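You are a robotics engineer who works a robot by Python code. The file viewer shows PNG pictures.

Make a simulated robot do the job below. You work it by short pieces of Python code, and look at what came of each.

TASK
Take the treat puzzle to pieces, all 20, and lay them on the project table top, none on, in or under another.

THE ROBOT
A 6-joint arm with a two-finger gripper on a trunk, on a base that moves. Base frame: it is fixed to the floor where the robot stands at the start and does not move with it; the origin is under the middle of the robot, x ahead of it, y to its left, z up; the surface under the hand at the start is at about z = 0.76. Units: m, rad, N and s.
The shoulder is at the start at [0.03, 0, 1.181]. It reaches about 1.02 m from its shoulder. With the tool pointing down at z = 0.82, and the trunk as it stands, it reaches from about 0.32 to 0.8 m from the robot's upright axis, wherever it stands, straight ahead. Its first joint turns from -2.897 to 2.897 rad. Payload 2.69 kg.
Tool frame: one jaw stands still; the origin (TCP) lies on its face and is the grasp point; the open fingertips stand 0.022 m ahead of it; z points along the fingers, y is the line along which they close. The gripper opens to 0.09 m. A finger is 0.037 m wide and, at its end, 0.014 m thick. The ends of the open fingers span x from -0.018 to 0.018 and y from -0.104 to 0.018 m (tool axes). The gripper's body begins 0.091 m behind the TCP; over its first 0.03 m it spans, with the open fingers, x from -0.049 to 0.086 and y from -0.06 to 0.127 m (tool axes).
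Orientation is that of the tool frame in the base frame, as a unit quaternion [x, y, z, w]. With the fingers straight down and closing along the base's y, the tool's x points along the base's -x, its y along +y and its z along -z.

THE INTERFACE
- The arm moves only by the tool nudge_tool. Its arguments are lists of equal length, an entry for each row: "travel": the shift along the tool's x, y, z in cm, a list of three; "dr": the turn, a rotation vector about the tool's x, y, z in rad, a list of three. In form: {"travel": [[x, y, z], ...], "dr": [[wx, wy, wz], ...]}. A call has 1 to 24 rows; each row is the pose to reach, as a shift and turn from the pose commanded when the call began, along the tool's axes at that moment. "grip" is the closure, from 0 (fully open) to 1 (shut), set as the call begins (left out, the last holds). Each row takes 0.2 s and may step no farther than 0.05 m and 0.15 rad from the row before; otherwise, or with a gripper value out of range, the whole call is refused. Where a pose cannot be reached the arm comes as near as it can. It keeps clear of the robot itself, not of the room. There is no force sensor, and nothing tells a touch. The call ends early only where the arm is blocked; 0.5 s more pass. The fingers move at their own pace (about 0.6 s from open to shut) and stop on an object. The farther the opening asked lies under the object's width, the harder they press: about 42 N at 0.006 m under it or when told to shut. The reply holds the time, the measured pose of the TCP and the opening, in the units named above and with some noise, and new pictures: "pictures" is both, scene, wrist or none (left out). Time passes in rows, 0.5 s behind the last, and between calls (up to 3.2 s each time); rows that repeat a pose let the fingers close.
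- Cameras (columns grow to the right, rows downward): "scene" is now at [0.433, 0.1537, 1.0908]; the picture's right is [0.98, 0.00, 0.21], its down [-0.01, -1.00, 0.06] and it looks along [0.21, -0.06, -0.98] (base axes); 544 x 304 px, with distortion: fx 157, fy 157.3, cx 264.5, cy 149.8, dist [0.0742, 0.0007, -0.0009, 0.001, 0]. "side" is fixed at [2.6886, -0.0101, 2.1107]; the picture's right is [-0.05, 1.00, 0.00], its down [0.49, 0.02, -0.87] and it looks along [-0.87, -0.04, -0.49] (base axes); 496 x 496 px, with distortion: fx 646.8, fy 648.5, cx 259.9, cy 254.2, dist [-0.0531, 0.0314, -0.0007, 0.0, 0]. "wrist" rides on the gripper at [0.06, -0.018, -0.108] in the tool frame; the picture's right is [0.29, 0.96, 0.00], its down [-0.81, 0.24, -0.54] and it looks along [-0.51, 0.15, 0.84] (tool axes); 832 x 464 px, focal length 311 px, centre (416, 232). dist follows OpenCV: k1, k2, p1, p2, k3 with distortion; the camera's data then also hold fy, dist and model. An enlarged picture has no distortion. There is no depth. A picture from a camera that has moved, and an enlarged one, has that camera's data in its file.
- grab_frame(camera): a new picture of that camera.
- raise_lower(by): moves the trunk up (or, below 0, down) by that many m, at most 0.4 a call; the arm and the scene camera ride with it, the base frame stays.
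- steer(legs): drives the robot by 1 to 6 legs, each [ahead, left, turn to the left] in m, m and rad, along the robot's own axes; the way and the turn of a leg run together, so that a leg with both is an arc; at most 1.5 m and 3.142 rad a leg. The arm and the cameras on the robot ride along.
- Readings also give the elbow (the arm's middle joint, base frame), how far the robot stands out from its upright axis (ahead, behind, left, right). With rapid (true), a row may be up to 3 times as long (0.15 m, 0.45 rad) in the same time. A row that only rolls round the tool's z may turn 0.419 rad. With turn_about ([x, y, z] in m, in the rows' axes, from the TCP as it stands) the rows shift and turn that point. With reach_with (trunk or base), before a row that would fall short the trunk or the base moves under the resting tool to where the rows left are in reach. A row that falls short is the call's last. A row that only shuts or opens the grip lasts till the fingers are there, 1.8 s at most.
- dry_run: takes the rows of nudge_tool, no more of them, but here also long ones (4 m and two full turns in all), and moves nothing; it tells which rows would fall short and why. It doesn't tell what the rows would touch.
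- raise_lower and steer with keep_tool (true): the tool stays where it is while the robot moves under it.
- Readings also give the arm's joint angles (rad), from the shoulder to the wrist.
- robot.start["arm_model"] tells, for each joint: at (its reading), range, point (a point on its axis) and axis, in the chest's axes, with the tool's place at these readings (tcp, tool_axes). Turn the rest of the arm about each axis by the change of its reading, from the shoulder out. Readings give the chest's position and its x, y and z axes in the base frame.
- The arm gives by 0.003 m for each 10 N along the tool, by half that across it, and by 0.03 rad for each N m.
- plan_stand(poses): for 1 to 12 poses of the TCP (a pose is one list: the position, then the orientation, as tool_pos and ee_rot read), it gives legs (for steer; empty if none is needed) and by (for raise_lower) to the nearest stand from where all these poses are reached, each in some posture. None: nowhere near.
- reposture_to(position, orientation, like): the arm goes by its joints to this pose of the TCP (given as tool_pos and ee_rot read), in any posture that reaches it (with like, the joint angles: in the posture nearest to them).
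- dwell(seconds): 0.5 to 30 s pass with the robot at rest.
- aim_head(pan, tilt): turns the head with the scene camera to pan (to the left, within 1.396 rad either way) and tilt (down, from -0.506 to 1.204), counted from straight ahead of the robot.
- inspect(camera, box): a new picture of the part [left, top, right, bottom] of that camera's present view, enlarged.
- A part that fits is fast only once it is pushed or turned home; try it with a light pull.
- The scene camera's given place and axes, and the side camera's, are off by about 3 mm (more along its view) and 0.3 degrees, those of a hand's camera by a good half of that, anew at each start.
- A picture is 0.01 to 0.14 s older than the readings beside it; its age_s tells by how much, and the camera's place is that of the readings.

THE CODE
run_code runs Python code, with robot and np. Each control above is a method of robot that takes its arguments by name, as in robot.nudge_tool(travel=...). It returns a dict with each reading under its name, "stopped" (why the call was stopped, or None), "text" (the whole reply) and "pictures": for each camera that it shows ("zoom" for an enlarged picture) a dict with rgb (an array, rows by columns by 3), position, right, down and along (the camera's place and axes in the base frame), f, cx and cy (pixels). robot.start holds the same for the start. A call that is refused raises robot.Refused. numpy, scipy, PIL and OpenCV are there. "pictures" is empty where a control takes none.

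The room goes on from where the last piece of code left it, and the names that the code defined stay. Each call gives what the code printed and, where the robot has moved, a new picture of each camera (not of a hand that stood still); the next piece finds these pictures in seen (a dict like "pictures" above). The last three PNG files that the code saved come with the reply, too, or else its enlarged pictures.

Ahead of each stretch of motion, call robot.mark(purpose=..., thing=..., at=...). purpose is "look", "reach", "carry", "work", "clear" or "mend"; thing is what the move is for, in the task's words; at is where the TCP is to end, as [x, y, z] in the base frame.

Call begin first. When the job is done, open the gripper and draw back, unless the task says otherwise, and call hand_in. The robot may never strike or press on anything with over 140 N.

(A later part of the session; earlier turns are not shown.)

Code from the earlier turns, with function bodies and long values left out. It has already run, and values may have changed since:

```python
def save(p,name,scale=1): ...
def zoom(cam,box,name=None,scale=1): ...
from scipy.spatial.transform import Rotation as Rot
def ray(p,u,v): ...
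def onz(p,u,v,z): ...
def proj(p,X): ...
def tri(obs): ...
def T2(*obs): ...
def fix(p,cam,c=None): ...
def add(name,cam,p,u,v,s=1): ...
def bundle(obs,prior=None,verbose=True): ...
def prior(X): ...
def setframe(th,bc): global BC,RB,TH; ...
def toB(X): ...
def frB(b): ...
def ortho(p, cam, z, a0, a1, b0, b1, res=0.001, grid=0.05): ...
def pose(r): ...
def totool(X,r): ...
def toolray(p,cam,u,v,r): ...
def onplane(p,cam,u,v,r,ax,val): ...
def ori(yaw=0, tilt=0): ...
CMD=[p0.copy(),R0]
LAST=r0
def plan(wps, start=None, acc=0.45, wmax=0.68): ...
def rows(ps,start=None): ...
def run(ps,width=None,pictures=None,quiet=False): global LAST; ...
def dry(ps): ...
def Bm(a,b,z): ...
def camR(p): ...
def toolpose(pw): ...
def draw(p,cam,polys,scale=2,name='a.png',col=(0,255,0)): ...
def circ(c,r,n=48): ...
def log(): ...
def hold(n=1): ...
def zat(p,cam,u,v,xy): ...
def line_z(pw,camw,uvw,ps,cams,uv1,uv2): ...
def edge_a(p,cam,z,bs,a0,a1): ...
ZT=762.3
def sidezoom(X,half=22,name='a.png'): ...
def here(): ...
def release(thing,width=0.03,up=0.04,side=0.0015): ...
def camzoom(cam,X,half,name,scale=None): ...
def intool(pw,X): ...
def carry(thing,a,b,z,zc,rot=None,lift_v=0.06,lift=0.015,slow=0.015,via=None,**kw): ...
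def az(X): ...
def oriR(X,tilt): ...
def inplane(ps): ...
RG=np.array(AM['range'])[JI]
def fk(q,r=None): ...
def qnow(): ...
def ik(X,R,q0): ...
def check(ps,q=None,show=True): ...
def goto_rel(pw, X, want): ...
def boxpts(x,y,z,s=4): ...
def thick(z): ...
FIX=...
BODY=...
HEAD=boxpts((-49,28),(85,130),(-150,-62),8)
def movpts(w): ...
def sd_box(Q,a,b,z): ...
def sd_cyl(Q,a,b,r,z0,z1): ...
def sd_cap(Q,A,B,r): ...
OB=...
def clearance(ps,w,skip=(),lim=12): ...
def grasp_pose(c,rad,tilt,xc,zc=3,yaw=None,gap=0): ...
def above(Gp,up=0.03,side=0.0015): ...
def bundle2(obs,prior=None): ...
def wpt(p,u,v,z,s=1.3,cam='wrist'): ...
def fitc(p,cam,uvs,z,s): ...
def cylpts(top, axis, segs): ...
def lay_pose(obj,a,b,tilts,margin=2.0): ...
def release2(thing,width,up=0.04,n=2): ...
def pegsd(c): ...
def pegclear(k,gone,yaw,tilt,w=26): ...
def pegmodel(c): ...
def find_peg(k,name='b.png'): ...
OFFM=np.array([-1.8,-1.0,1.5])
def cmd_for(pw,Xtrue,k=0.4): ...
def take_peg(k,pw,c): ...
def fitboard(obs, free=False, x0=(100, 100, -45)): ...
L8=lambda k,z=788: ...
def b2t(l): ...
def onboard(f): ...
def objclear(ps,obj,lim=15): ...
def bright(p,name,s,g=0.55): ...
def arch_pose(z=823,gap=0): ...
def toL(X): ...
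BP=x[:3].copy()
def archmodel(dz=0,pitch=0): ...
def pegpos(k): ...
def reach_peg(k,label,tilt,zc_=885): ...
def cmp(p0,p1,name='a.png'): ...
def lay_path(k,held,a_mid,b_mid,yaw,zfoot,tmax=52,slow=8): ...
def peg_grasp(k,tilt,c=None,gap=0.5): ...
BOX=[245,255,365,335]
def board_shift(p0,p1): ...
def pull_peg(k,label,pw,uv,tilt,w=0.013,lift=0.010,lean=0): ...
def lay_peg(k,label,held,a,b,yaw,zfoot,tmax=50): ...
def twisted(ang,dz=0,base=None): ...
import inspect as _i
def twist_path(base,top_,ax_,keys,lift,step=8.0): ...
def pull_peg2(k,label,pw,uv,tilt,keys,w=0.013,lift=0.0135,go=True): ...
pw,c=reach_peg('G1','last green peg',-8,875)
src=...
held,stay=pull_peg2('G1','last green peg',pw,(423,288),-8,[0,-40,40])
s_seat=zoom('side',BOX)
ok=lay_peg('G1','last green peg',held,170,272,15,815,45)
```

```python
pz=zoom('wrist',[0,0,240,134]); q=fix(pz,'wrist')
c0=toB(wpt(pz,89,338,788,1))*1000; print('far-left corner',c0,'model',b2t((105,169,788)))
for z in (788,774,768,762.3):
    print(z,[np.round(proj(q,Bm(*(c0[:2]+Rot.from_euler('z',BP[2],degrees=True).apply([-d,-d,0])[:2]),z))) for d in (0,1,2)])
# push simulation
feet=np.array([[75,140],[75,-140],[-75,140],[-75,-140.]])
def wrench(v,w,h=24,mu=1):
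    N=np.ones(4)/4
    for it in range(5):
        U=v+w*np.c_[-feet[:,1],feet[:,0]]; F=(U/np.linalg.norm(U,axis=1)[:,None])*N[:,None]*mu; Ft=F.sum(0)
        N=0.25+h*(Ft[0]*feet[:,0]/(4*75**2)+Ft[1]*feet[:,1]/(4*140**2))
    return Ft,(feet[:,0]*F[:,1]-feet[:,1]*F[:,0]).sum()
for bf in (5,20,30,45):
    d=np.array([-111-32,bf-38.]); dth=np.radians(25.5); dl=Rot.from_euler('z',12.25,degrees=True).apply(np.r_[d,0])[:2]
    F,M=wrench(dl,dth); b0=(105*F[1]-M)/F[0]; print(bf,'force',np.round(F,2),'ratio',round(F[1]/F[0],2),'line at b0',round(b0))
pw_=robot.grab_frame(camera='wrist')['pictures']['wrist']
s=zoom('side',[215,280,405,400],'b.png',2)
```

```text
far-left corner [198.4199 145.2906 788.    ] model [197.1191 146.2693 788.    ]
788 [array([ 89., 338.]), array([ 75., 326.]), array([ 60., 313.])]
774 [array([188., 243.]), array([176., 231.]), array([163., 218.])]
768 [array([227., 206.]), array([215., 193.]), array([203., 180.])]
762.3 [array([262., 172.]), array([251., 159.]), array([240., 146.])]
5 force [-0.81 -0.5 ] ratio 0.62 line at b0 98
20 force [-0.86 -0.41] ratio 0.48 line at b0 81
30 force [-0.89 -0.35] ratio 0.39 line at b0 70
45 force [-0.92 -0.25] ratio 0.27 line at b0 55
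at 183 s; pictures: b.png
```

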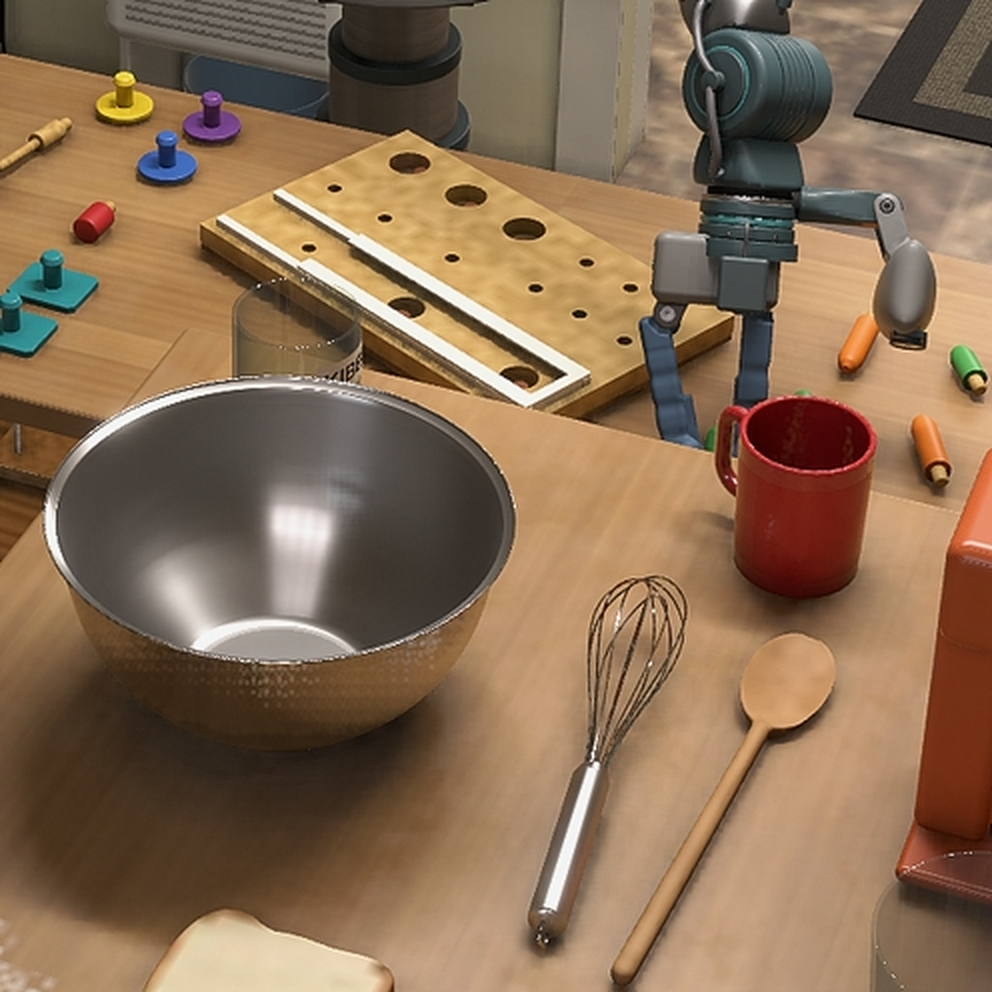

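```python
for zj in (990,1010,1030): print('jar rim centre if z',zj,toB(wpt(s,297,312,zj,2,'side'))*1000)
RBr=Rot.from_matrix(RB)
GT=Rot.from_matrix(np.array([[0,-1,0],[0,0,-1],[1,0,0]],float).T)   # tool axes in board axes
GP=np.array([-85.,18,768.5])                                          # TCP in board-local
def bpose(pitch,yaw,anchor_l,anchor_t):
    # board pitched (near edge up, deg) and yawed; local point anchor_l sits at table point anchor_t
    Rb=Rot.from_euler('z',yaw,degrees=True)*Rot.from_euler('y',pitch,degrees=True)
    return Rb,np.array(anchor_t,float)-Rb.apply(anchor_l)
def tool_of(bp): 
    Rb,t=bp; return Bm(*(Rb.apply(GP)+t)),RBr*Rb*GT
HB=(104,0,767); HT=(105,0,788)
seq=[]
pre=(Bm(-250,48,765),RBr*GT)
# push poses
def push_pose(bp,b0=70,w=60,roll=6,z=788,gap=0):
    R=ori(bp[2],0)*Rot.from_euler('x',-roll,degrees=True)
    p=Rot.from_euler('z',bp[2],degrees=True).apply([105+18.5+gap,b0+31,0])+[bp[0],bp[1],z]
    return Bm(*p),R
P0=push_pose((32,38,-25)); P1=push_pose((-111,30,0.5))
M=RB.T@P0[1].as_matrix(); print('tips z',(FIX@M.T)[:,2].min(),(movpts(60)@M.T)[:,2].min())
qq=check([P0,P1]); 
ps=plan([(P1[0]+[0,0,0.05],P1[1],0.15,0.03),(Bm(-150,90,890),None,0.22,0.08),(Bm(-265,55,810),None,0.2,0.03),(pre[0],pre[1],0.12)],start=P1)
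qq=check(ps,q=qq[-1])
print('hinge'); hs=[tool_of(bpose(p,0.5,HB,(-7,30,ZT+max(0,4.7-0.45*p)))) for p in range(0,76,15)]; qq=check(hs,q=qq[-1])
print('turn'); ts=[tool_of(bpose(75,y,(0,0,778),(20,10,ZT+150))) for y in range(0,-181,-30)]; qq=check(ts,q=qq[-1])
print('pour'); pr=[tool_of(bpose(p,-180,HT,(235,20,ZT))) for p in (98,110,120,130,140)]; qq=check(pr,q=qq[-1]); print(RG)
```

```text
jar rim centre if z 990 [411.8248  71.56   990.    ]
jar rim centre if z 1010 [ 439.4953   83.3678 1010.    ]
jar rim centre if z 1030 [ 467.1658   95.1756 1030.    ]
tips z -21.879481698102015 -18.800721613463168
[187.  77. 788.] [-0.02  1.44  0.7   0.09  0.92  0.78] err 0.0000 
[ 12. 132. 788.] [-0.2   1.14  1.43  0.18  0.52  0.41] err 0.0000 
[ 12. 132. 799.] [-0.2   1.11  1.44  0.18  0.53  0.41] err 0.0000 
[  9. 131. 826.] [-0.2   1.06  1.48  0.17  0.55  0.42] err 0.0000 
[-12. 126. 845.] [-0.24  0.98  1.59  0.02  0.5   0.54] err 0.0000 
[-37. 119. 854.] [-0.3   0.92  1.7  -0.25  0.44  0.76] err 0.0000 
[-60. 113. 861.] [-0.36  0.88  1.8  -0.57  0.42  1.04] err 0.0000 
[-81. 108. 868.] [-0.43  0.85  1.88 -0.87  0.44  1.31] err 0.0000 
[-100.  103.  873.] [-0.5   0.84  1.95 -1.11  0.5   1.53] err 0.0000 
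[-118.   98.  876.] [-0.57  0.84  2.01 -1.29  0.58  1.69] err 0.0000 
[-135.   93.  876.] [-0.64  0.86  2.06 -1.41  0.68  1.8 ] err 0.0000 
[-152.   89.  874.] [-0.71  0.89  2.1  -1.5   0.78  1.89] err 0.0000 
[-169.   84.  870.] [-0.77  0.94  2.13 -1.56  0.89  1.95] err 0.0000 
[-185.   79.  863.] [-0.84  1.    2.15 -1.59  1.    1.99] err 0.0000 
[-201.   74.  854.] [-0.91  1.08  2.16 -1.61  1.1   2.03] err 0.0000 
[-217.   69.  843.] [-0.98  1.17  2.15 -1.61  1.2   2.05] err 0.0000 
[-235.   64.  831.] [-1.04  1.26  2.13 -1.6   1.29  2.07] err 0.0000 
[-251.   59.  817.] [-1.11  1.36  2.11 -1.58  1.38  2.07] err 0.0000 
[-258.   54.  798.] [-1.14  1.48  2.05 -1.59  1.48  2.05] err 0.0000 
[-253.   50.  775.] [-1.13  1.59  1.99 -1.62  1.57  2.03] err 0.0000 
[-250.   48.  765.] [-1.11  1.63  1.95 -1.65  1.61  2.01] err 0.0000 
hinge
[-196.   46.  768.] [-0.92  1.62  1.95 -1.83  1.69  1.99] err 0.0000 
[-189.   46.  813.] [-0.87  1.35  2.21 -1.98  1.46  1.97] err 0.0000 
[-170.   47.  858.] [-0.74  1.06  2.37 -2.16  1.19  1.85] err 0.0000 
[-140.   47.  897.] [-0.56  0.79  2.39 -2.25  0.81  1.62] err 0.0000 
[-100.   47.  927.] [-0.38  0.63  2.27 -1.99  0.38  1.12] err 0.0001 
[-55.  48. 945.] [-0.23  0.63  2.03 -0.51  0.3  -0.49] err 0.0003 
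turn
[-11.  28. 992.] [-0.15  0.58  1.93 -0.32  0.42 -0.76] err 0.0000 
[  2.  41. 992.] [-0.2   0.65  1.79 -0.41  0.62 -0.14] err 0.0000 
[ 20.  46. 992.] [-0.2   0.74  1.61 -0.35  0.84  0.3 ] err 0.0000 
[ 38.  41. 992.] [-0.17  0.83  1.43 -0.26  1.04  0.69] err 0.0000 
[ 51.  28. 992.] [-0.11  0.89  1.3  -0.15  1.18  1.08] err 0.0000 
[ 56.  10. 992.] [-0.03  0.91  1.26 -0.03  1.23  1.47] err 0.0000 
[ 51.  -8. 992.] [0.04 0.87 1.33 0.09 1.18 1.86] err 0.0000 
pour
[228.   2. 953.] [ 0.06  1.15  0.86 -0.05  1.    1.91] err 0.0000 
[188.   2. 948.] [ 0.02  0.94  1.35 -0.24  0.53  2.11] err 0.0000 
[157.   2. 937.] [-0.02  0.87  1.62 -0.87  0.26  2.77] err 0.0002 
[128.   2. 920.] [-0.07  0.86  1.81 -2.12  0.33  4.07] err 0.0003 LIMIT
[102.   2. 899.] [-0.12  0.91  1.94 -2.48  0.63  4.49] err 0.0000 LIMIT
[[-2.8623  2.8623]
 [-1.4661  2.0595]
 [ 0.0349  2.5656]
 [-2.8623  2.8623]
 [-2.0071  2.0071]
 [-3.002   3.002 ]]
at 183 s; pictures: none, as the robot has not moved
```

```python
def chk(ps,q,dz=0):
    return check([(X-[0,0,dz],R) for X,R in ps],q=q,show=False)
q_start=np.array([0.06,1.15,0.86,-0.05,1.,1.91])
for dz in (0,-0.12,-0.2,-0.25):
  for yaw,b0 in ((-180,10),(-180,-30),(-175,-30),(-170,-30)):
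    pit=np.arange(98,151,2); pr=[tool_of(bpose(p,yaw,HT,(238,b0,ZT))) for p in pit]; qq=chk(pr,q_start,dz)
    bad=np.where(np.abs(qq[:,5])>2.93)[0]; i=bad[0]-1 if len(bad) else len(pit)-1
    print(dz,yaw,b0,'max pitch',pit[i],np.round(qq[i],2),'start',np.round(qq[0],2),'min|q5|',np.abs(qq[:i+1,4]).min().round(2))
```

```text
0 -180 10 max pitch 120 [-0.    0.87  1.62 -0.86  0.25  2.75] start [ 0.07  1.15  0.86 -0.05  1.    1.9 ] min|q5| 0.25
0 -180 -30 max pitch 120 [ 0.06  0.84  1.67 -0.91  0.2   2.74] start [ 0.13  1.11  0.94 -0.04  0.95  1.84] min|q5| 0.2
0 -175 -30 max pitch 120 [ 0.09  0.84  1.68 -0.76  0.14  2.5 ] start [ 0.13  1.11  0.94 -0.03  0.95  1.74] min|q5| 0.14
0 -170 -30 max pitch 122 [ 0.12  0.83  1.73 -1.02  0.05  2.66] start [ 0.14  1.12  0.93 -0.01  0.96  1.64] min|q5| 0.05
-0.12 -180 10 max pitch 126 [-0.03  0.64  1.75 -0.97  0.28  2.85] start [ 0.07  1.03  0.77 -0.04  1.2   1.89] min|q5| 0.28
-0.12 -180 -30 max pitch 126 [ 0.04  0.61  1.8  -1.    0.23  2.84] start [ 0.13  0.99  0.86 -0.04  1.16  1.83] min|q5| 0.23
-0.12 -175 -30 max pitch 126 [ 0.07  0.6   1.82 -0.87  0.16  2.61] start [ 0.13  0.99  0.86 -0.02  1.16  1.74] min|q5| 0.16
-0.12 -170 -30 max pitch 128 [ 0.11  0.59  1.87 -1.14  0.06  2.78] start [ 0.14  0.99  0.85 -0.01  1.16  1.64] min|q5| 0.06
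-0.2 -180 10 max pitch 130 [-0.05  0.5   1.79 -0.95  0.33  2.83] start [ 0.07  1.02  0.59 -0.04  1.4   1.88] min|q5| 0.33
-0.2 -180 -30 max pitch 130 [ 0.02  0.47  1.85 -0.96  0.27  2.79] start [ 0.13  0.96  0.71 -0.03  1.34  1.83] min|q5| 0.27
-0.2 -175 -30 max pitch 132 [ 0.06  0.45  1.91 -1.18  0.16  2.92] start [ 0.13  0.96  0.7  -0.02  1.34  1.73] min|q5| 0.16
-0.2 -170 -30 max pitch 132 [ 0.11  0.45  1.91 -0.89  0.08  2.53] start [ 0.14  0.97  0.69 -0.01  1.35  1.64] min|q5| 0.08
-0.25 -180 10 max pitch 132 [-0.06  0.42  1.79 -0.89  0.37  2.76] start [ 0.07  1.11  0.26 -0.04  1.63  1.87] min|q5| 0.37
-0.25 -180 -30 max pitch 134 [ 0.01  0.38  1.89 -1.09  0.29  2.91] start [ 0.13  0.98  0.52 -0.03  1.5   1.82] min|q5| 0.29
-0.25 -175 -30 max pitch 134 [ 0.05  0.37  1.91 -0.99  0.19  2.72] start [ 0.13  0.99  0.51 -0.02  1.5   1.73] min|q5| 0.19
-0.25 -170 -30 max pitch 136 [ 0.1   0.36  1.96 -1.23  0.07  2.87] start [ 0.14  1.    0.49 -0.01  1.51  1.64] min|q5| 0.07
at 183 s; pictures: none, as the robot has not moved
```

```python
GT0=Rot.from_matrix(np.array([[0,-1,0],[0,0,-1],[1,0,0]],float).T)
for g in (14,20,26):
    GT=Rot.from_euler('z',-g,degrees=True)*GT0; GP=np.array([-85.,24,768.5])
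    G=tool_of(bpose(0,0.5,HB,(-7,30,767))); pre=(G[0]-G[1].apply([0,0,0.055]),G[1])
    ps=plan([(P1[0]+[0,0,0.05],P1[1],0.15,0.03),(Bm(-150,100,890),None,0.22,0.08),(Bm(-265,80,810),None,0.2,0.03),(pre[0],pre[1],0.12)],start=P1)
    hs=[tool_of(bpose(p,0.5,HB,(-7,30,ZT+max(0,4.7-0.45*p)))) for p in range(0,76,5)]
    ts=[tool_of(bpose(75,y,(0,0,778),(20,10,ZT+150))) for y in range(0,-181,-10)]
    pr=[tool_of(bpose(p,-180,HT,(240,10,ZT))) for p in range(98,151,2)]
    q=np.array([-0.2,1.14,1.43,0.18,0.52,0.41]); print('gamma',g)
    for nm,pp in (('to pre',ps),('hinge',hs),('turn',ts),('pour',pr)):
        qq=chk(pp,q); q=qq[-1]
        print('  ',nm,'min',np.round(qq.min(0),2),'max',np.round(qq.max(0),2),'step',np.round(np.abs(np.diff(qq,axis=0)).max(0),2))
```

```text
gamma 14
   to pre min [-1.12  0.86  1.44 -1.43  0.47  0.41] max [-0.2   1.58  2.01  0.18  1.54  1.84] step [0.07 0.11 0.1  0.26 0.09 0.24]
   hinge min [-0.95  0.68  1.82 -1.77  0.55 -0.29] max [-0.33  1.58  2.24 -0.65  1.57  1.83] step [0.06 0.09 0.09 0.23 0.1  0.3 ]
   turn min [-0.26  0.65  1.11 -0.57  0.69 -0.47] max [0.13 0.99 1.81 0.34 1.39 1.66] step [0.03 0.04 0.08 0.05 0.09 0.13]
   pour min [-0.    0.84  0.96  0.27  0.09 -1.44] max [0.16 1.11 2.07 3.24 1.01 1.62] step [0.01 0.04 0.09 0.66 0.08 0.67]
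gamma 20
   to pre min [-1.11  0.87  1.44 -1.34  0.49  0.41] max [-0.2   1.57  1.96  0.18  1.53  1.77] step [0.07 0.11 0.1  0.26 0.09 0.23]
   hinge min [-0.95  0.72  1.76 -1.6   0.67 -0.25] max [-0.36  1.57  2.17 -0.67  1.55  1.77] step [0.05 0.09 0.09 0.17 0.08 0.24]
   turn min [-0.29  0.69  1.02 -0.61  0.81 -0.41] max [0.16 1.05 1.75 0.46 1.51 1.56] step [0.03 0.04 0.09 0.07 0.1  0.12]
   pour min [ 0.06  0.85  0.99  0.42  0.23 -1.37] max [0.19 1.11 2.07 3.06 1.04 1.49] step [0.01 0.04 0.09 0.31 0.08 0.32]
gamma 26
   to pre min [-1.09  0.88  1.44 -1.25  0.51  0.41] max [-0.2   1.57  1.92  0.18  1.54  1.7 ] step [0.07 0.11 0.1  0.25 0.09 0.22]
   hinge min [-0.94  0.77  1.7  -1.45  0.8  -0.23] max [-0.39  1.57  2.09 -0.68  1.55  1.7 ] step [0.05 0.08 0.08 0.13 0.08 0.21]
   turn min [-0.31  0.74  0.9  -0.65  0.93 -0.37] max [0.2  1.12 1.69 0.57 1.64 1.46] step [0.04 0.05 0.1  0.08 0.11 0.12]
   pour min [ 0.11  0.87  1.    0.56  0.35 -1.31] max [0.22 1.12 2.06 2.89 1.07 1.36] step [0.   0.04 0.09 0.19 0.07 0.21]
at 183 s; pictures: none, as the robot has not moved
```

```python
BP[:]=[31.8,37.5,-25.1]
pr_=release2('treat puzzle: last green peg',0.025,up=0.042,n=3); save(pr_,'a.png')
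Pa=push_pose(BP,gap=9); Pa=(Pa[0]-RB@OFFM/1000*np.array([1,1,1]),Pa[1]); pb=toB(Pa[0])*1000; h=here()
ps=plan([(Bm(h[0]+5,h[1]-40,h[2]+6),None,0.2,0.03),(Bm(pb[0],pb[1],838),Pa[1],0.22,0.025),(Pa[0]+[0,0,0.001],None,0.09)])
cl=clearance(ps,60,lim=14); qq=check(ps,show=False); print(len(ps),cl,np.round(np.abs(np.diff(qq,axis=0)).max(0),2),np.round(qq[-1],2))
assert all(v>6 for n,v in cl.items() if 'table' not in n)
robot.mark(purpose='reach',thing='treat puzzle: board',at=Pa[0].tolist())
run(ps,width=0.060); log(); sidezoom(Bm(100,60,790),45,'b.png');
```

```text
t 185.3 rows 7 B [166.6 282.4 834.5] err(tool) mm [-0.8  0.4 -1.2] deg [-0.2  -0.12  0.22] w 0.0257 
11 {'fix-board': 10.7, 'fix-table': 3.3, 'mov-board': 9.7, 'mov-table': 6.4} [0.05 0.04 0.05 0.11 0.09 0.03] [-0.01  1.48  0.62  0.09  0.97  0.77]
t 188.6 rows 11 B [195.2  74.  788. ] err(tool) mm [ 1.3 -0.3 -0.5] deg [ 0.11 -0.34 -0.01] w 0.0603 
   from cam: B [194.1  72.2 789.8] off [-2.4 -1.6  2.3] [-0.05 -0.14  0.05]
at 189 s; pictures: scene, wrist, side, a.png, b.png
```

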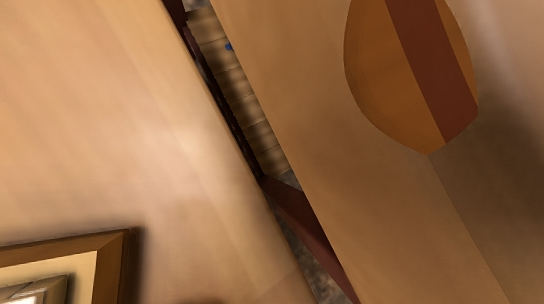

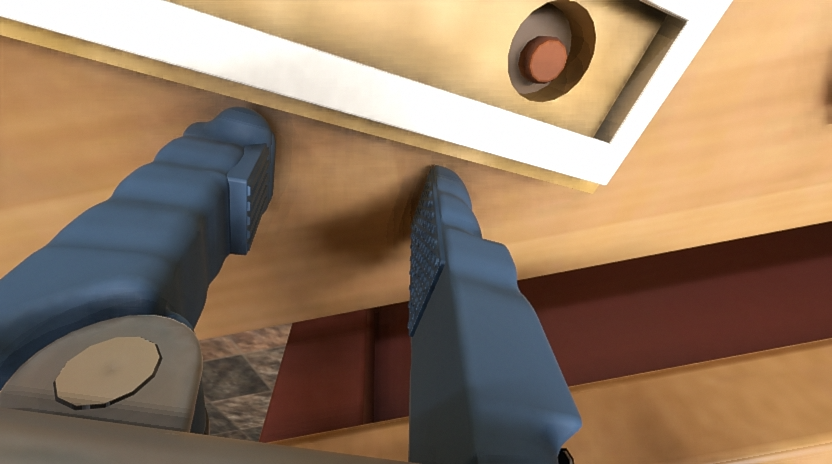

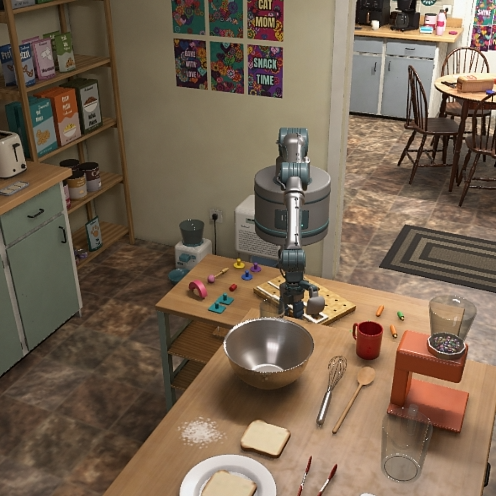

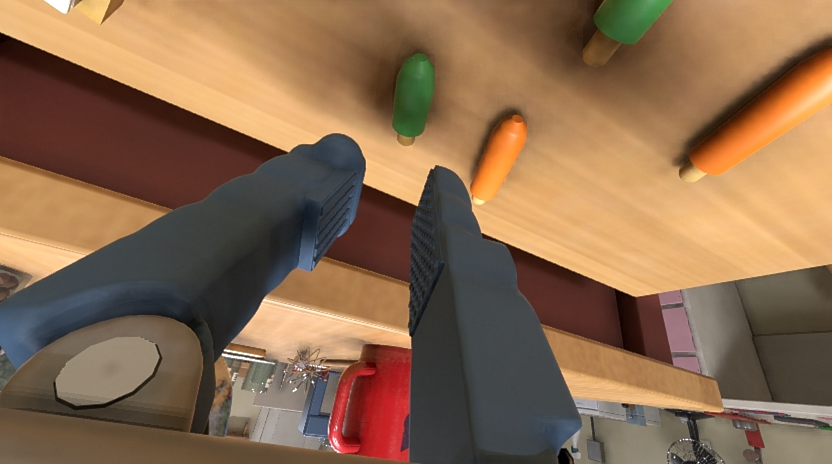

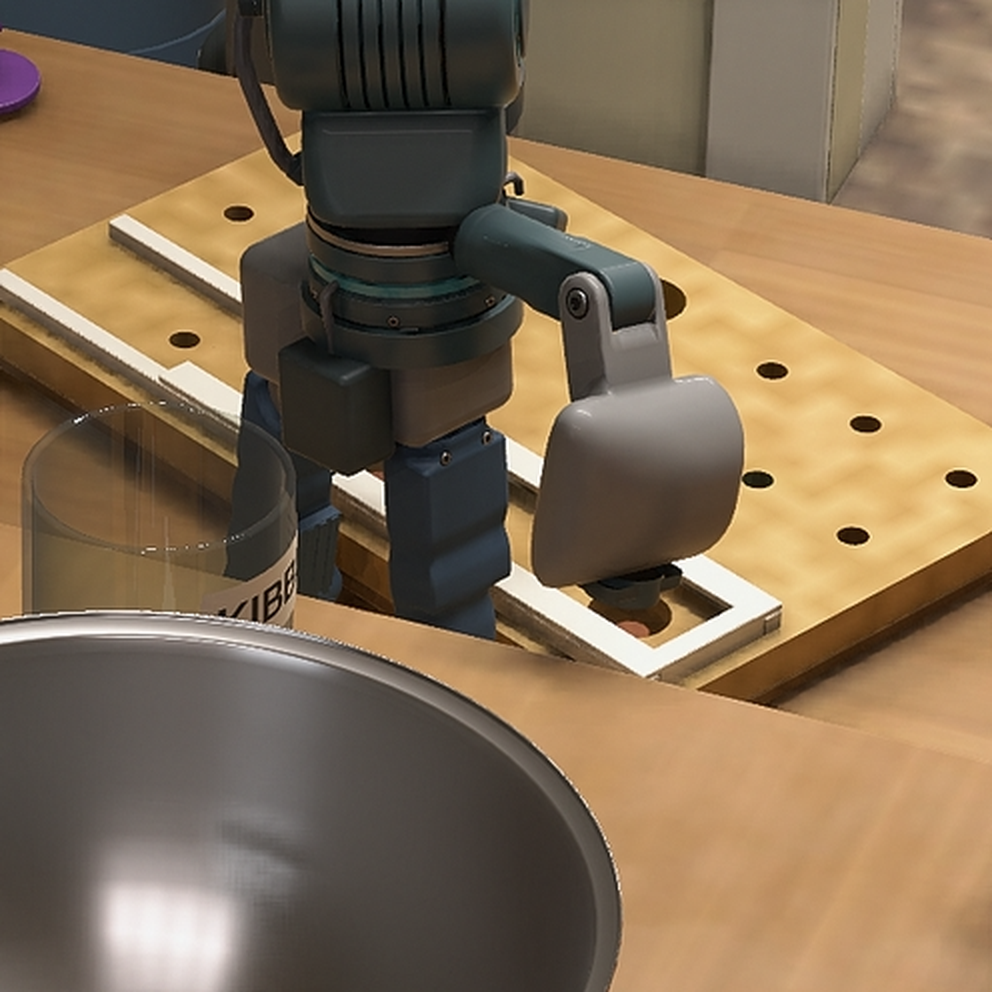

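```python
psn=seen['scene']; q=fix(psn,'scene'); print('cam B',toB(q['position'])*1000,'along',RB.T@np.array(q['along']),'right',RB.T@np.array(q['right']))
save(psn,'a.png',2)
for uv in [(215,10),(300,180),(355,295),(262,178),(165,5),(315,300),(420,60),(500,250),(430,155)]:
    o,d=ray(q,*uv); dB=RB.T@d; oB=toB(o)*1000
    print(uv,'dir',np.round(dB,2),'at z=ZT',np.round(oB+dB*(ZT-oB[2])/dB[2]))
pwn=seen['wrist']; qw=fix(pwn,'wrist'); print('wrist cam',toB(qw['position'])*1000)
for uv in [(830,222),(520,280),(830,338),(560,385),(830,405),(580,440)]:
    o,d=ray(qw,*uv); dB=RB.T@d; oB=toB(o)*1000
    print(uv,'dir',np.round(dB,2),'at ZT',np.round(oB+dB*(ZT-oB[2])/dB[2]),'at a=370',np.round(oB+dB*(370-oB[0])/dB[0]))
```

```text
cam B [260.4007 156.2919 871.2204] along [ 0.2153 -0.052  -0.9752] right [ 0.8743 -0.4345  0.2162]
(215, 10) dir [ 0.24  0.62 -0.75] at z=ZT [295. 247. 762.]
(300, 180) dir [ 0.32 -0.31 -0.9 ] at z=ZT [299. 119. 762.]
(355, 295) dir [ 0.22 -0.74 -0.63] at z=ZT [298.  29. 762.]
(262, 178) dir [ 0.12 -0.2  -0.97] at z=ZT [274. 134. 762.]
(165, 5) dir [ 0.05  0.67 -0.74] at z=ZT [268. 256. 762.]
(315, 300) dir [ 0.06 -0.72 -0.69] at z=ZT [271.  43. 762.]
(420, 60) dir [ 0.85  0.02 -0.52] at z=ZT [440. 160. 762.]
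(500, 250) dir [ 0.64 -0.64 -0.42] at z=ZT [428. -12. 762.]
(430, 155) dir [ 0.76 -0.36 -0.55] at z=ZT [411.  84. 762.]
wrist cam [126.4019  70.8217 894.5463]
(830, 222) dir [ 0.44  0.79 -0.42] at ZT [264. 317. 762.] at a=370 [370. 506. 660.]
(520, 280) dir [ 0.7   0.28 -0.66] at ZT [267. 128. 762.] at a=370 [370. 169. 665.]
(830, 338) dir [ 0.61  0.74 -0.29] at ZT [402. 403. 762.] at a=370 [370. 364. 778.]
(560, 385) dir [ 0.86  0.31 -0.41] at ZT [401. 169. 762.] at a=370 [370. 158. 777.]
(830, 405) dir [ 0.69  0.69 -0.21] at ZT [552. 497. 762.] at a=370 [370. 315. 819.]
(580, 440) dir [ 0.9   0.31 -0.3 ] at ZT [526. 206. 762.] at a=370 [370. 153. 814.]
at 189 s; pictures: a.png
```

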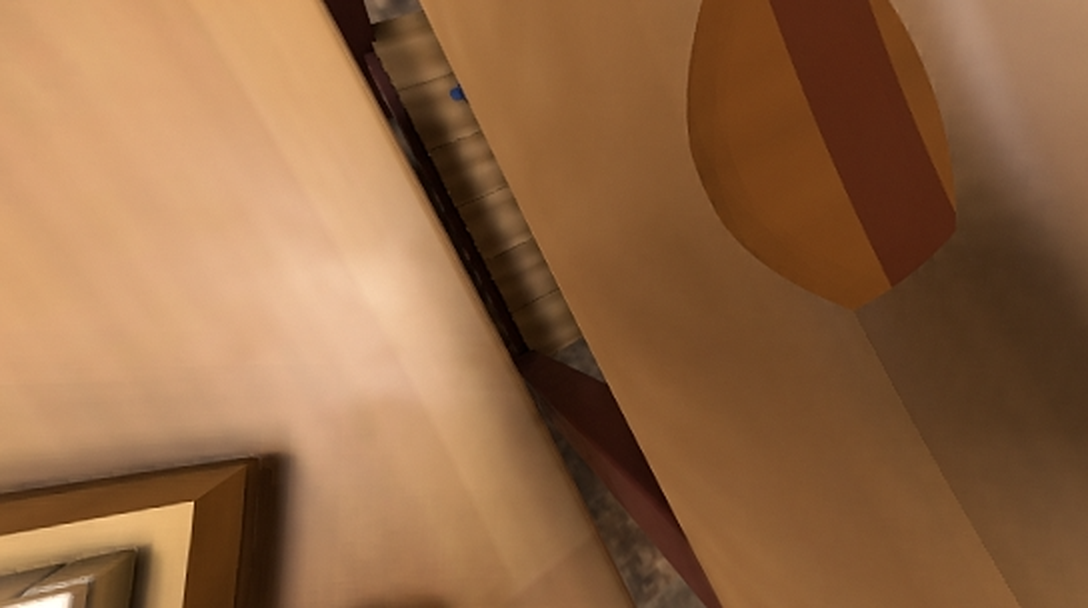

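```python
pw1=zoom('wrist',[560,310,832,462],'a.png')
ps1=robot.grab_frame(camera='scene')['pictures']['scene']
# island's upper edge from the side camera (silhouette) at assumed heights
for z in (845,855,865,875):
    print(z,[np.round(toB(wpt(s,u,v,z,2,'side'))*1000) for u,v in ((187,329),(570,417),(950,511))],'mug base',np.round(toB(wpt(s,796,565,z,2,'side'))*1000))
sz=zoom('side',[245,290,325,370],'b.png',2)
print(LAST['text'])
```

```text
845 [array([260., -74., 845.]), array([252., 196., 845.]), array([250., 444., 845.])] mug base [342. 372. 845.]
855 [array([274., -67., 855.]), array([265., 200., 855.]), array([264., 447., 855.])] mug base [354. 375. 855.]
865 [array([287., -61., 865.]), array([279., 204., 865.]), array([277., 449., 865.])] mug base [367. 378. 865.]
875 [array([301., -54., 875.]), array([292., 209., 875.]), array([291., 451., 875.])] mug base [380. 381. 875.]
time_s: 188.6
tool_pos: [0.7992, 0.0243, 0.7855]
ee_rot: [0.395, 0.917, 0.046, 0.023]
grip_width: 0.0603
joint angles: [-0.01, 1.447, 0.0, 0.681, 0.086, 0.932, 0.773]
elbow: [0.4368, 0.0032, 1.1949]
joints allow a turn about the tool's z of: [2.094, -3.665]
trunk travel left (down, up): [-0.25, 0.29]
robot x, y, heading: [-0.0006, 0.0016, -0.002]
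stands out: [0.927, 0.27, 0.27, 0.27]
chest position: [0.0057, 0.0002, 1.1801]
chest axes: [[1.0, 0.0, -0.0045], [0.0, 1.0, -0.0001], [0.0045, 0.0001, 1.0]]
head pan, tilt: [-0.216, 0.061]
at 189 s; pictures: a.png, b.png
```

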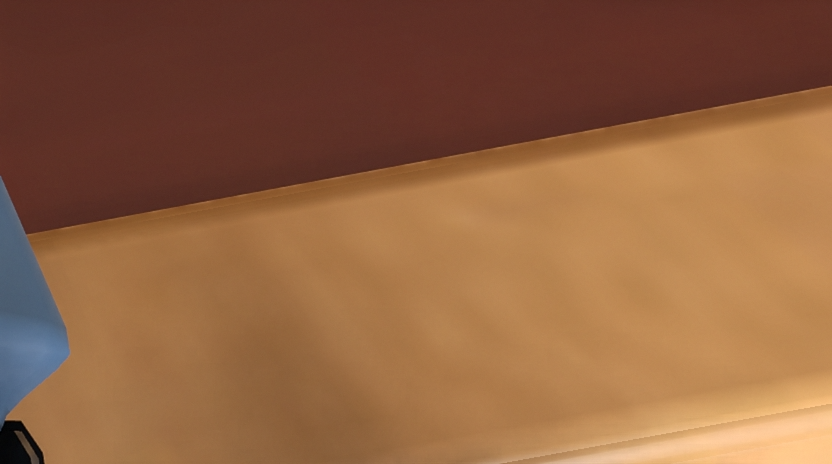

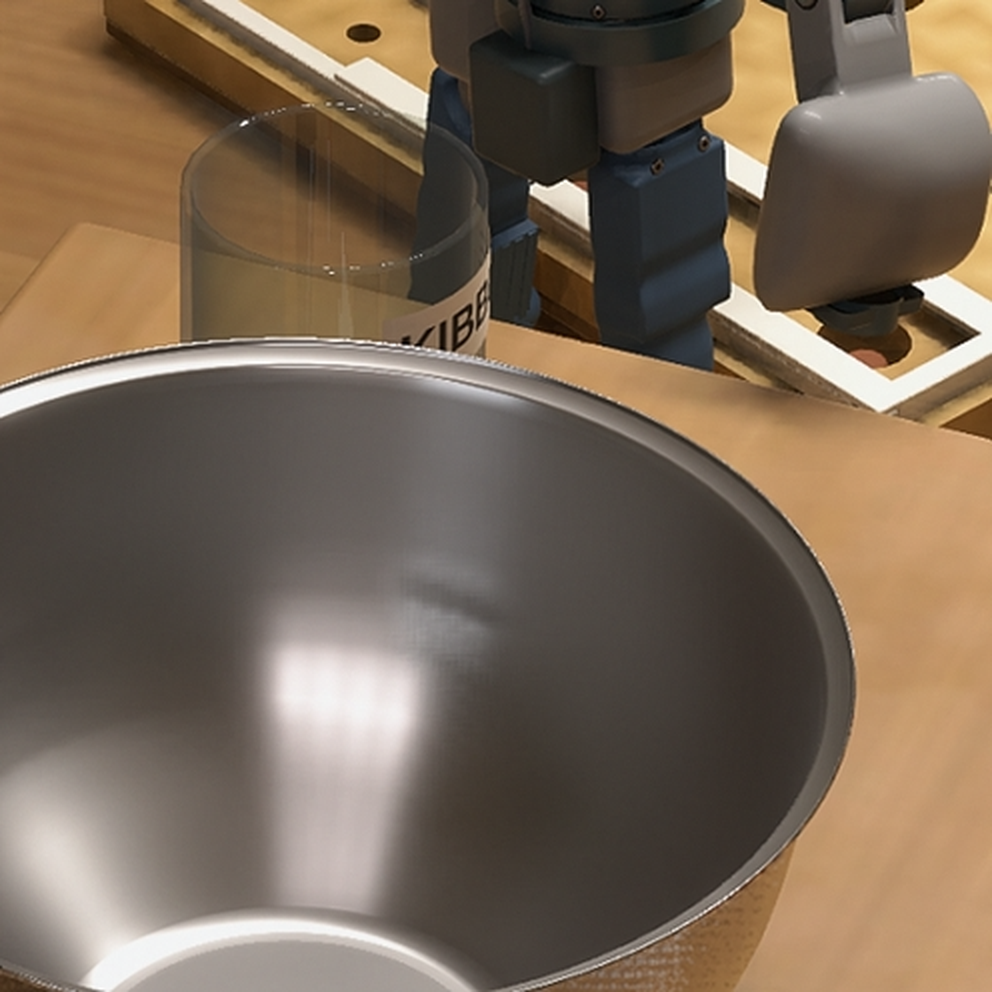

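```python
def isl(Q):
    d=np.c_[(279-0.02*(Q[:,1]-100))-Q[:,0],-66-Q[:,1],np.maximum(Q[:,2]-863,821-Q[:,2])]
    return np.linalg.norm(np.maximum(d,0),axis=1)+np.minimum(d.max(1),0)
OB['island']=isl
def sprof(n,r=0.25):
    t=np.arange(1,n+1)/n; v=1/(1-r)
    return np.where(t<r,v*t*t/(2*r),np.where(t>1-r,1-v*(1-t)**2/(2*r),v*(t-r/2)))
b0_,b1_=np.array(BP,float),np.array([-113.,30,0.5])
def arc(u):
    th=np.radians(b1_[2]-b0_[2]); R2=lambda a:np.array([[np.cos(a),-np.sin(a)],[np.sin(a),np.cos(a)]])
    pole=np.linalg.solve(np.eye(2)-R2(th),b1_[:2]-R2(th)@b0_[:2])
    return np.r_[pole+R2(th*u)@(b0_[:2]-pole),b0_[2]+u*(b1_[2]-b0_[2])]
ps=[]
for s_ in sprof(19)*(9+186):
    P=push_pose(arc(max(0,s_-9)/186),gap=max(0,9-s_),z=789.3-0.8*min(1,s_/80)); ps.append((P[0]-RB@OFFM/1000,P[1]))
print('now',clearance([CMD],60,skip=['board','rail','lip'],lim=15),'path',clearance(ps,60,skip=['board','rail','lip'],lim=15))
qq=check(ps,show=False); print(np.round(np.abs(np.diff(qq,axis=0)).max(0),2))
robot.mark(purpose='work',thing='treat puzzle: board',at=ps[-1][0].tolist())
run(ps); log(); BP[:]=b1_
s1=zoom('side',[235,250,365,335],'a.png',2)
```

```text
now {'fix-table': 3.3, 'mov-table': 6.4, 'head-island': -2.6} path {'fix-table': 2.8, 'mov-table': 5.9, 'head-island': -2.3}
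[0.01 0.03 0.06 0.01 0.03 0.03]
t 192.8 rows 19 B [ 11.6 133.7 790.7] err(tool) mm [-0.2  1.  -3.6] deg [-0.02 -0.36 -0.83] w 0.0603 
   from cam: B [ 11.6 132.2 791.2] off [ 0.2 -0.9  4.2] [-0.16 -0.16 -0.72]
at 193 s; pictures: scene, wrist, side, a.png
```

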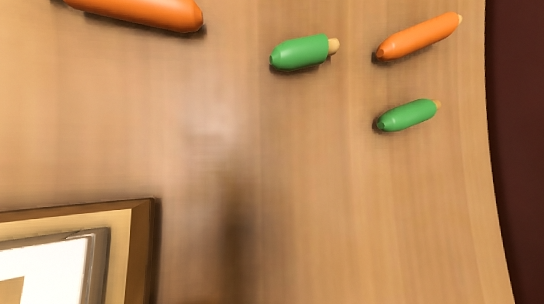

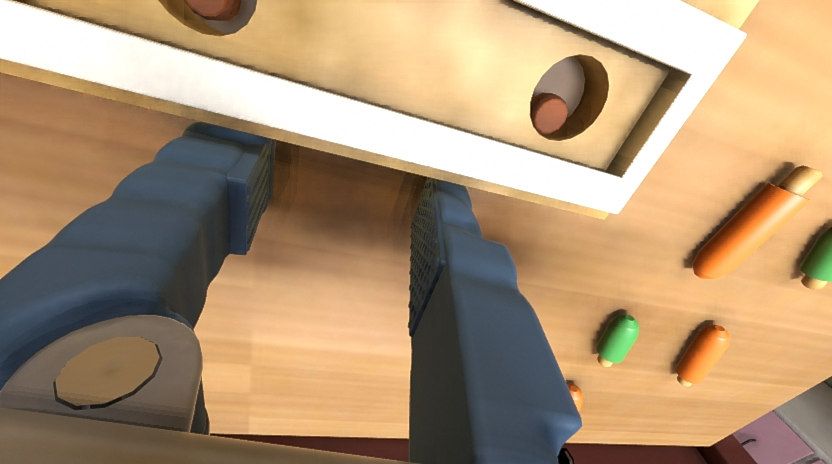

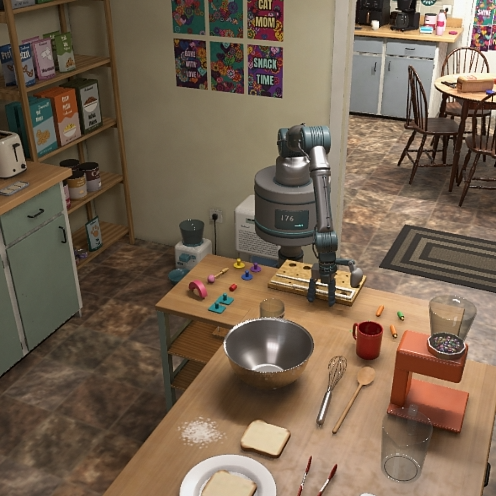

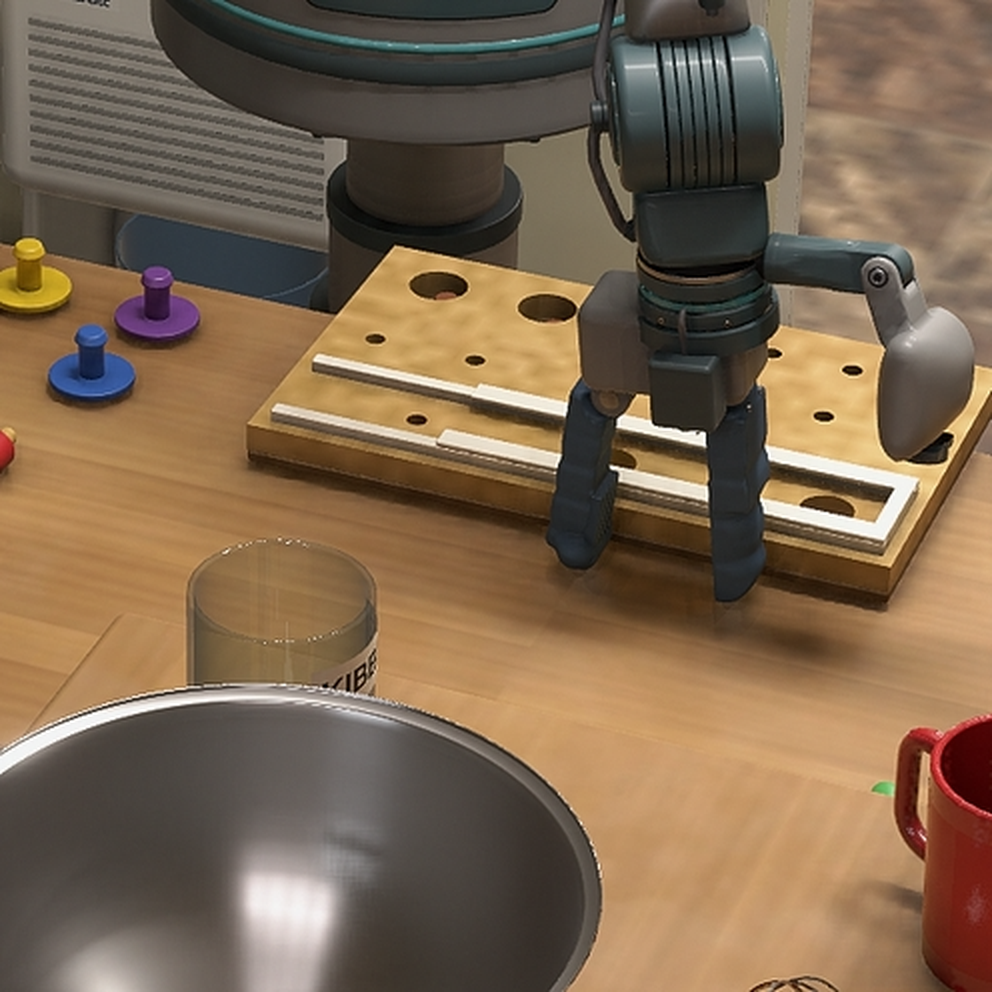

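```python
s2=zoom('side',[262,252,372,322],'a.png',2); pwn=seen['wrist']
obs=[(s1,'side',395,245,2,L8('cnr')),(s1,'side',248,423,2,L8('cfr')),(s1,'side',891,567,2,L8('cfl')),(s1,'side',439,286,2,L8('wB')),(s1,'side',547,308,2,L8('wP')),(s1,'side',375,339,2,L8('hW')),(s1,'side',416,420,2,L8('hR')),(s1,'side',852,370,2,L8('O1')),(s1,'side',823,416,2,L8('G1')),(pwn,'wrist',606,218,1,L8('cfl')),(pwn,'wrist',570,97,1,L8('wS2'))]
x,Tb=fitboard(obs,False,x0=(-113,30,0)); x6,Tb6=fitboard(obs,True,x0=(-113,30,0))
for uv in ((0,243),(170,281),(325,313)): print('table edge',np.round(toB(wpt(s1,*uv,ZT,2,'side'))*1000,1))
```

```text
board [-107.3   36.2    2.2] res [11.3  7.6  6.1 10.7 10.4  8.9  7.4 34.2 35.1  4.5  5.5]
board [-111.2   34.3    1.    -2.2    1.7   -1.2] res [ 8.   8.5 11.9  8.   8.4  7.9  8.4 34.2 33.9  4.4  6.9]
table edge [-158.  -343.6  762.3]
table edge [-158.1 -239.8  762.3]
table edge [-160.7 -148.8  762.3]
at 193 s; pictures: a.png
```

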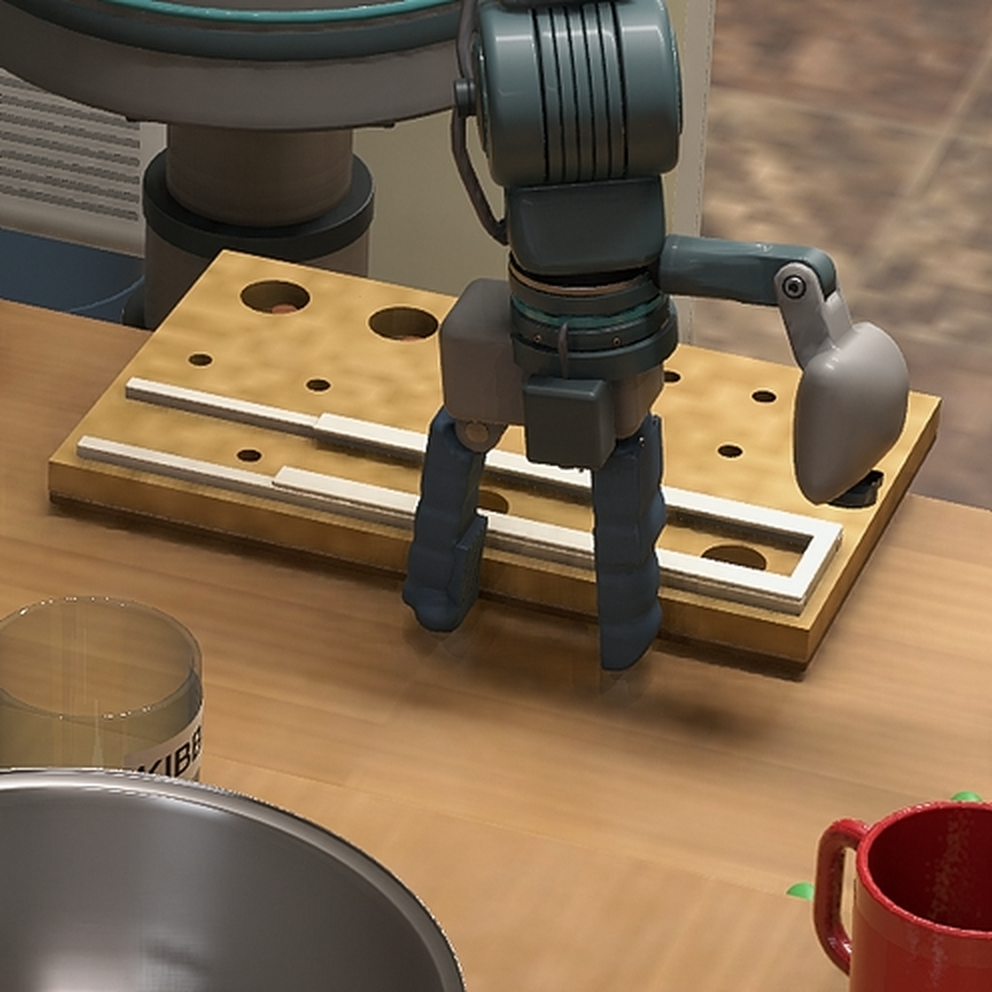

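```python
obs=[(s2,'side',224,249,2,L8('cnr')),(s2,'side',49,459,2,L8('cfr')),(s2,'side',810,629,2,L8('cfl')),(s2,'side',941,396,2,L8('cnl')),(s2,'side',275,297,2,L8('wB')),(s2,'side',404,323,2,L8('wP')),(s2,'side',200,360,2,L8('hW')),(s2,'side',249,455,2,L8('hR')),(s2,'side',764,396,2,L8('G2')),(s2,'side',730,451,2,L8('O2')),(pwn,'wrist',606,218,1,L8('cfl')),(pwn,'wrist',570,97,1,L8('wS2'))]
x,Tb=fitboard(obs,False,x0=(-113,30,0)); x6,Tb6=fitboard(obs,True,x0=(-113,30,0))
for uv in ((0,299),(140,329),(915,494),(990,510)): print('table edge',np.round(toB(wpt(s2,*uv,ZT,2,'side'))*1000,1))
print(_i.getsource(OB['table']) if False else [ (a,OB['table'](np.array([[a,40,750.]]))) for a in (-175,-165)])
print(BODY.min(0),BODY.max(0),HEAD.min(0),HEAD.max(0),FIX.min(0),FIX.max(0))
for z in (22,20,16,10,0,-10,-20,-40): 
    m=np.abs(FIX[:,2]-z)<1.3; print(z,FIX[m][:,1].min(),FIX[m][:,1].max()) if m.any() else 0
```

```text
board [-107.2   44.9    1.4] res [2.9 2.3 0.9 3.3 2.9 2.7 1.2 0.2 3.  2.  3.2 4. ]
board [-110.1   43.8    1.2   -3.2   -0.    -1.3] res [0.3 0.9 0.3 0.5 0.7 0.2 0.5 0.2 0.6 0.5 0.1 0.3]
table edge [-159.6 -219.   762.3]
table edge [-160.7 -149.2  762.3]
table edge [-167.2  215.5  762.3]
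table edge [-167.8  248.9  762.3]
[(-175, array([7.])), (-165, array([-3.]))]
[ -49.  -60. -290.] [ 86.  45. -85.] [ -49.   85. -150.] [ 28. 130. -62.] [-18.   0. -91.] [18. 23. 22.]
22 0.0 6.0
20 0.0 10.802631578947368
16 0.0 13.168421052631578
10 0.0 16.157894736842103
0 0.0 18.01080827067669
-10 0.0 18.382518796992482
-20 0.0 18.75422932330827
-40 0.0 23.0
at 193 s; pictures: none, as the robot has not moved
```

```python
BP[:]=x6[:3]
OB['table']=lambda Q:sd_box(Q,(-164.5,270),(-465,605),(700,ZT))
GAM=22; GT=Rot.from_euler('z',-GAM,degrees=True)*GT0; GP=np.array([-85.5,18,767+1.5])
Rb0=Rot.from_euler('z',x6[2],degrees=True)*Rot.from_euler('y',x6[5],degrees=True); bp0=(Rb0,np.array([x6[0],x6[1],788+x6[3]])-Rb0.apply([0,0,788]))
G=tool_of(bp0); print('grip',toB(G[0])*1000)
pre=(G[0]-G[1].apply([0,0,0.068])+[0,0,-0.006],G[1]); pb=toB(pre[0])*1000; h=here(); print(pb)
ps=plan([(Bm(h[0]+5,h[1],h[2]+6),CMD[1],0.08,0.003),(Bm(h[0]+3,h[1],850),None,0.2,0.035),(Bm(-150,112,895),None,0.24,0.08),(Bm(pb[0]-14,pb[1]+4,835),None,0.22,0.04),(pre[0],pre[1],0.14)])
print(len(ps),clearance(ps[2:],50,lim=25)); qq=check(ps,show=False); print(np.round(np.abs(np.diff(qq,axis=0)).max(0),2),np.round(qq[-1],2))
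print(dry(ps[:24]))
print(dry(ps[::2][:20]+[ps[-1],G]))
```

```text
grip [-195.4386   60.0992  763.3405]
[-258.9772   84.2813  755.8999]
18 {'fix-board': 16.8}
[0.08 0.11 0.09 0.22 0.09 0.2 ] [-1.12  1.61  1.65 -1.28  1.56  1.69]
every row is in reach
every row is in reach
at 193 s; pictures: scene, wrist, side
```

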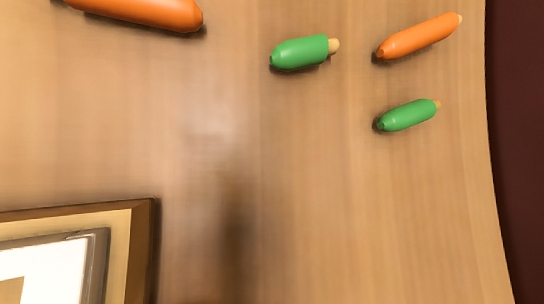

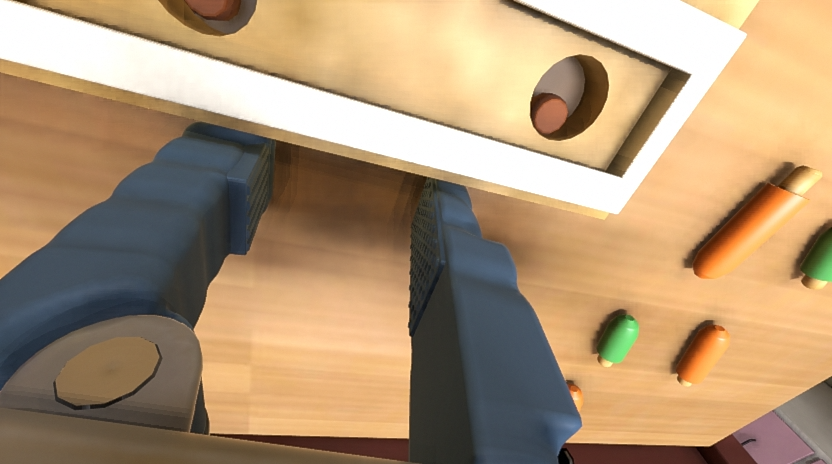

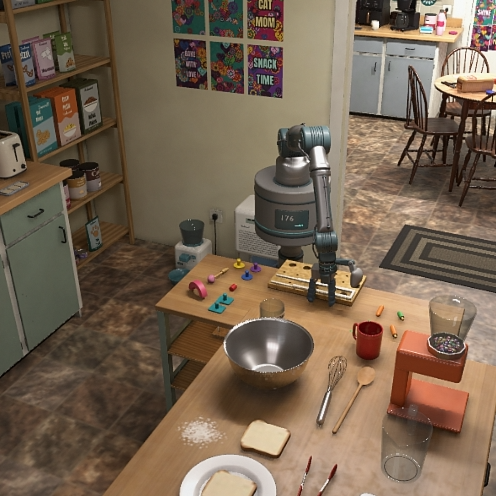

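```python
sd_=seen['side']
print('wall foot',[np.round(toB(onz(fix(sd_,'side'),u,v,0))*1000) for u,v in ((160,245),(352,262))])
print([clearance([p],55,lim=10) for p in ps[:3]])
robot.mark(purpose='reach',thing='treat puzzle: board',at=G[0].tolist())
run(ps,width=0.048); log()
s3=zoom('side',[262,232,372,322],'a.png',2)
pwn=robot.grab_frame(camera='wrist')['pictures']['wrist']; save(pwn,'b.png',1.5)
```

```text
wall foot [array([-1321., -1510.,     2.]), array([-1632.,  -233.,     2.])]
[{'fix-board': 5.2, 'mov-board': 3.6}, {}, {}]
t 197.7 rows 18 B [-261.2   82.6  757.8] err(tool) mm [ 2.4 -2.  -1.5] deg [-0.04  0.02 -0.04] w 0.0475 
   from cam: B [-262.7   84.5  758.3] off [-3.7  0.2  2.4] [-0.03  0.06  0.17]
at 198 s; pictures: scene, wrist, side, a.png, b.png
```

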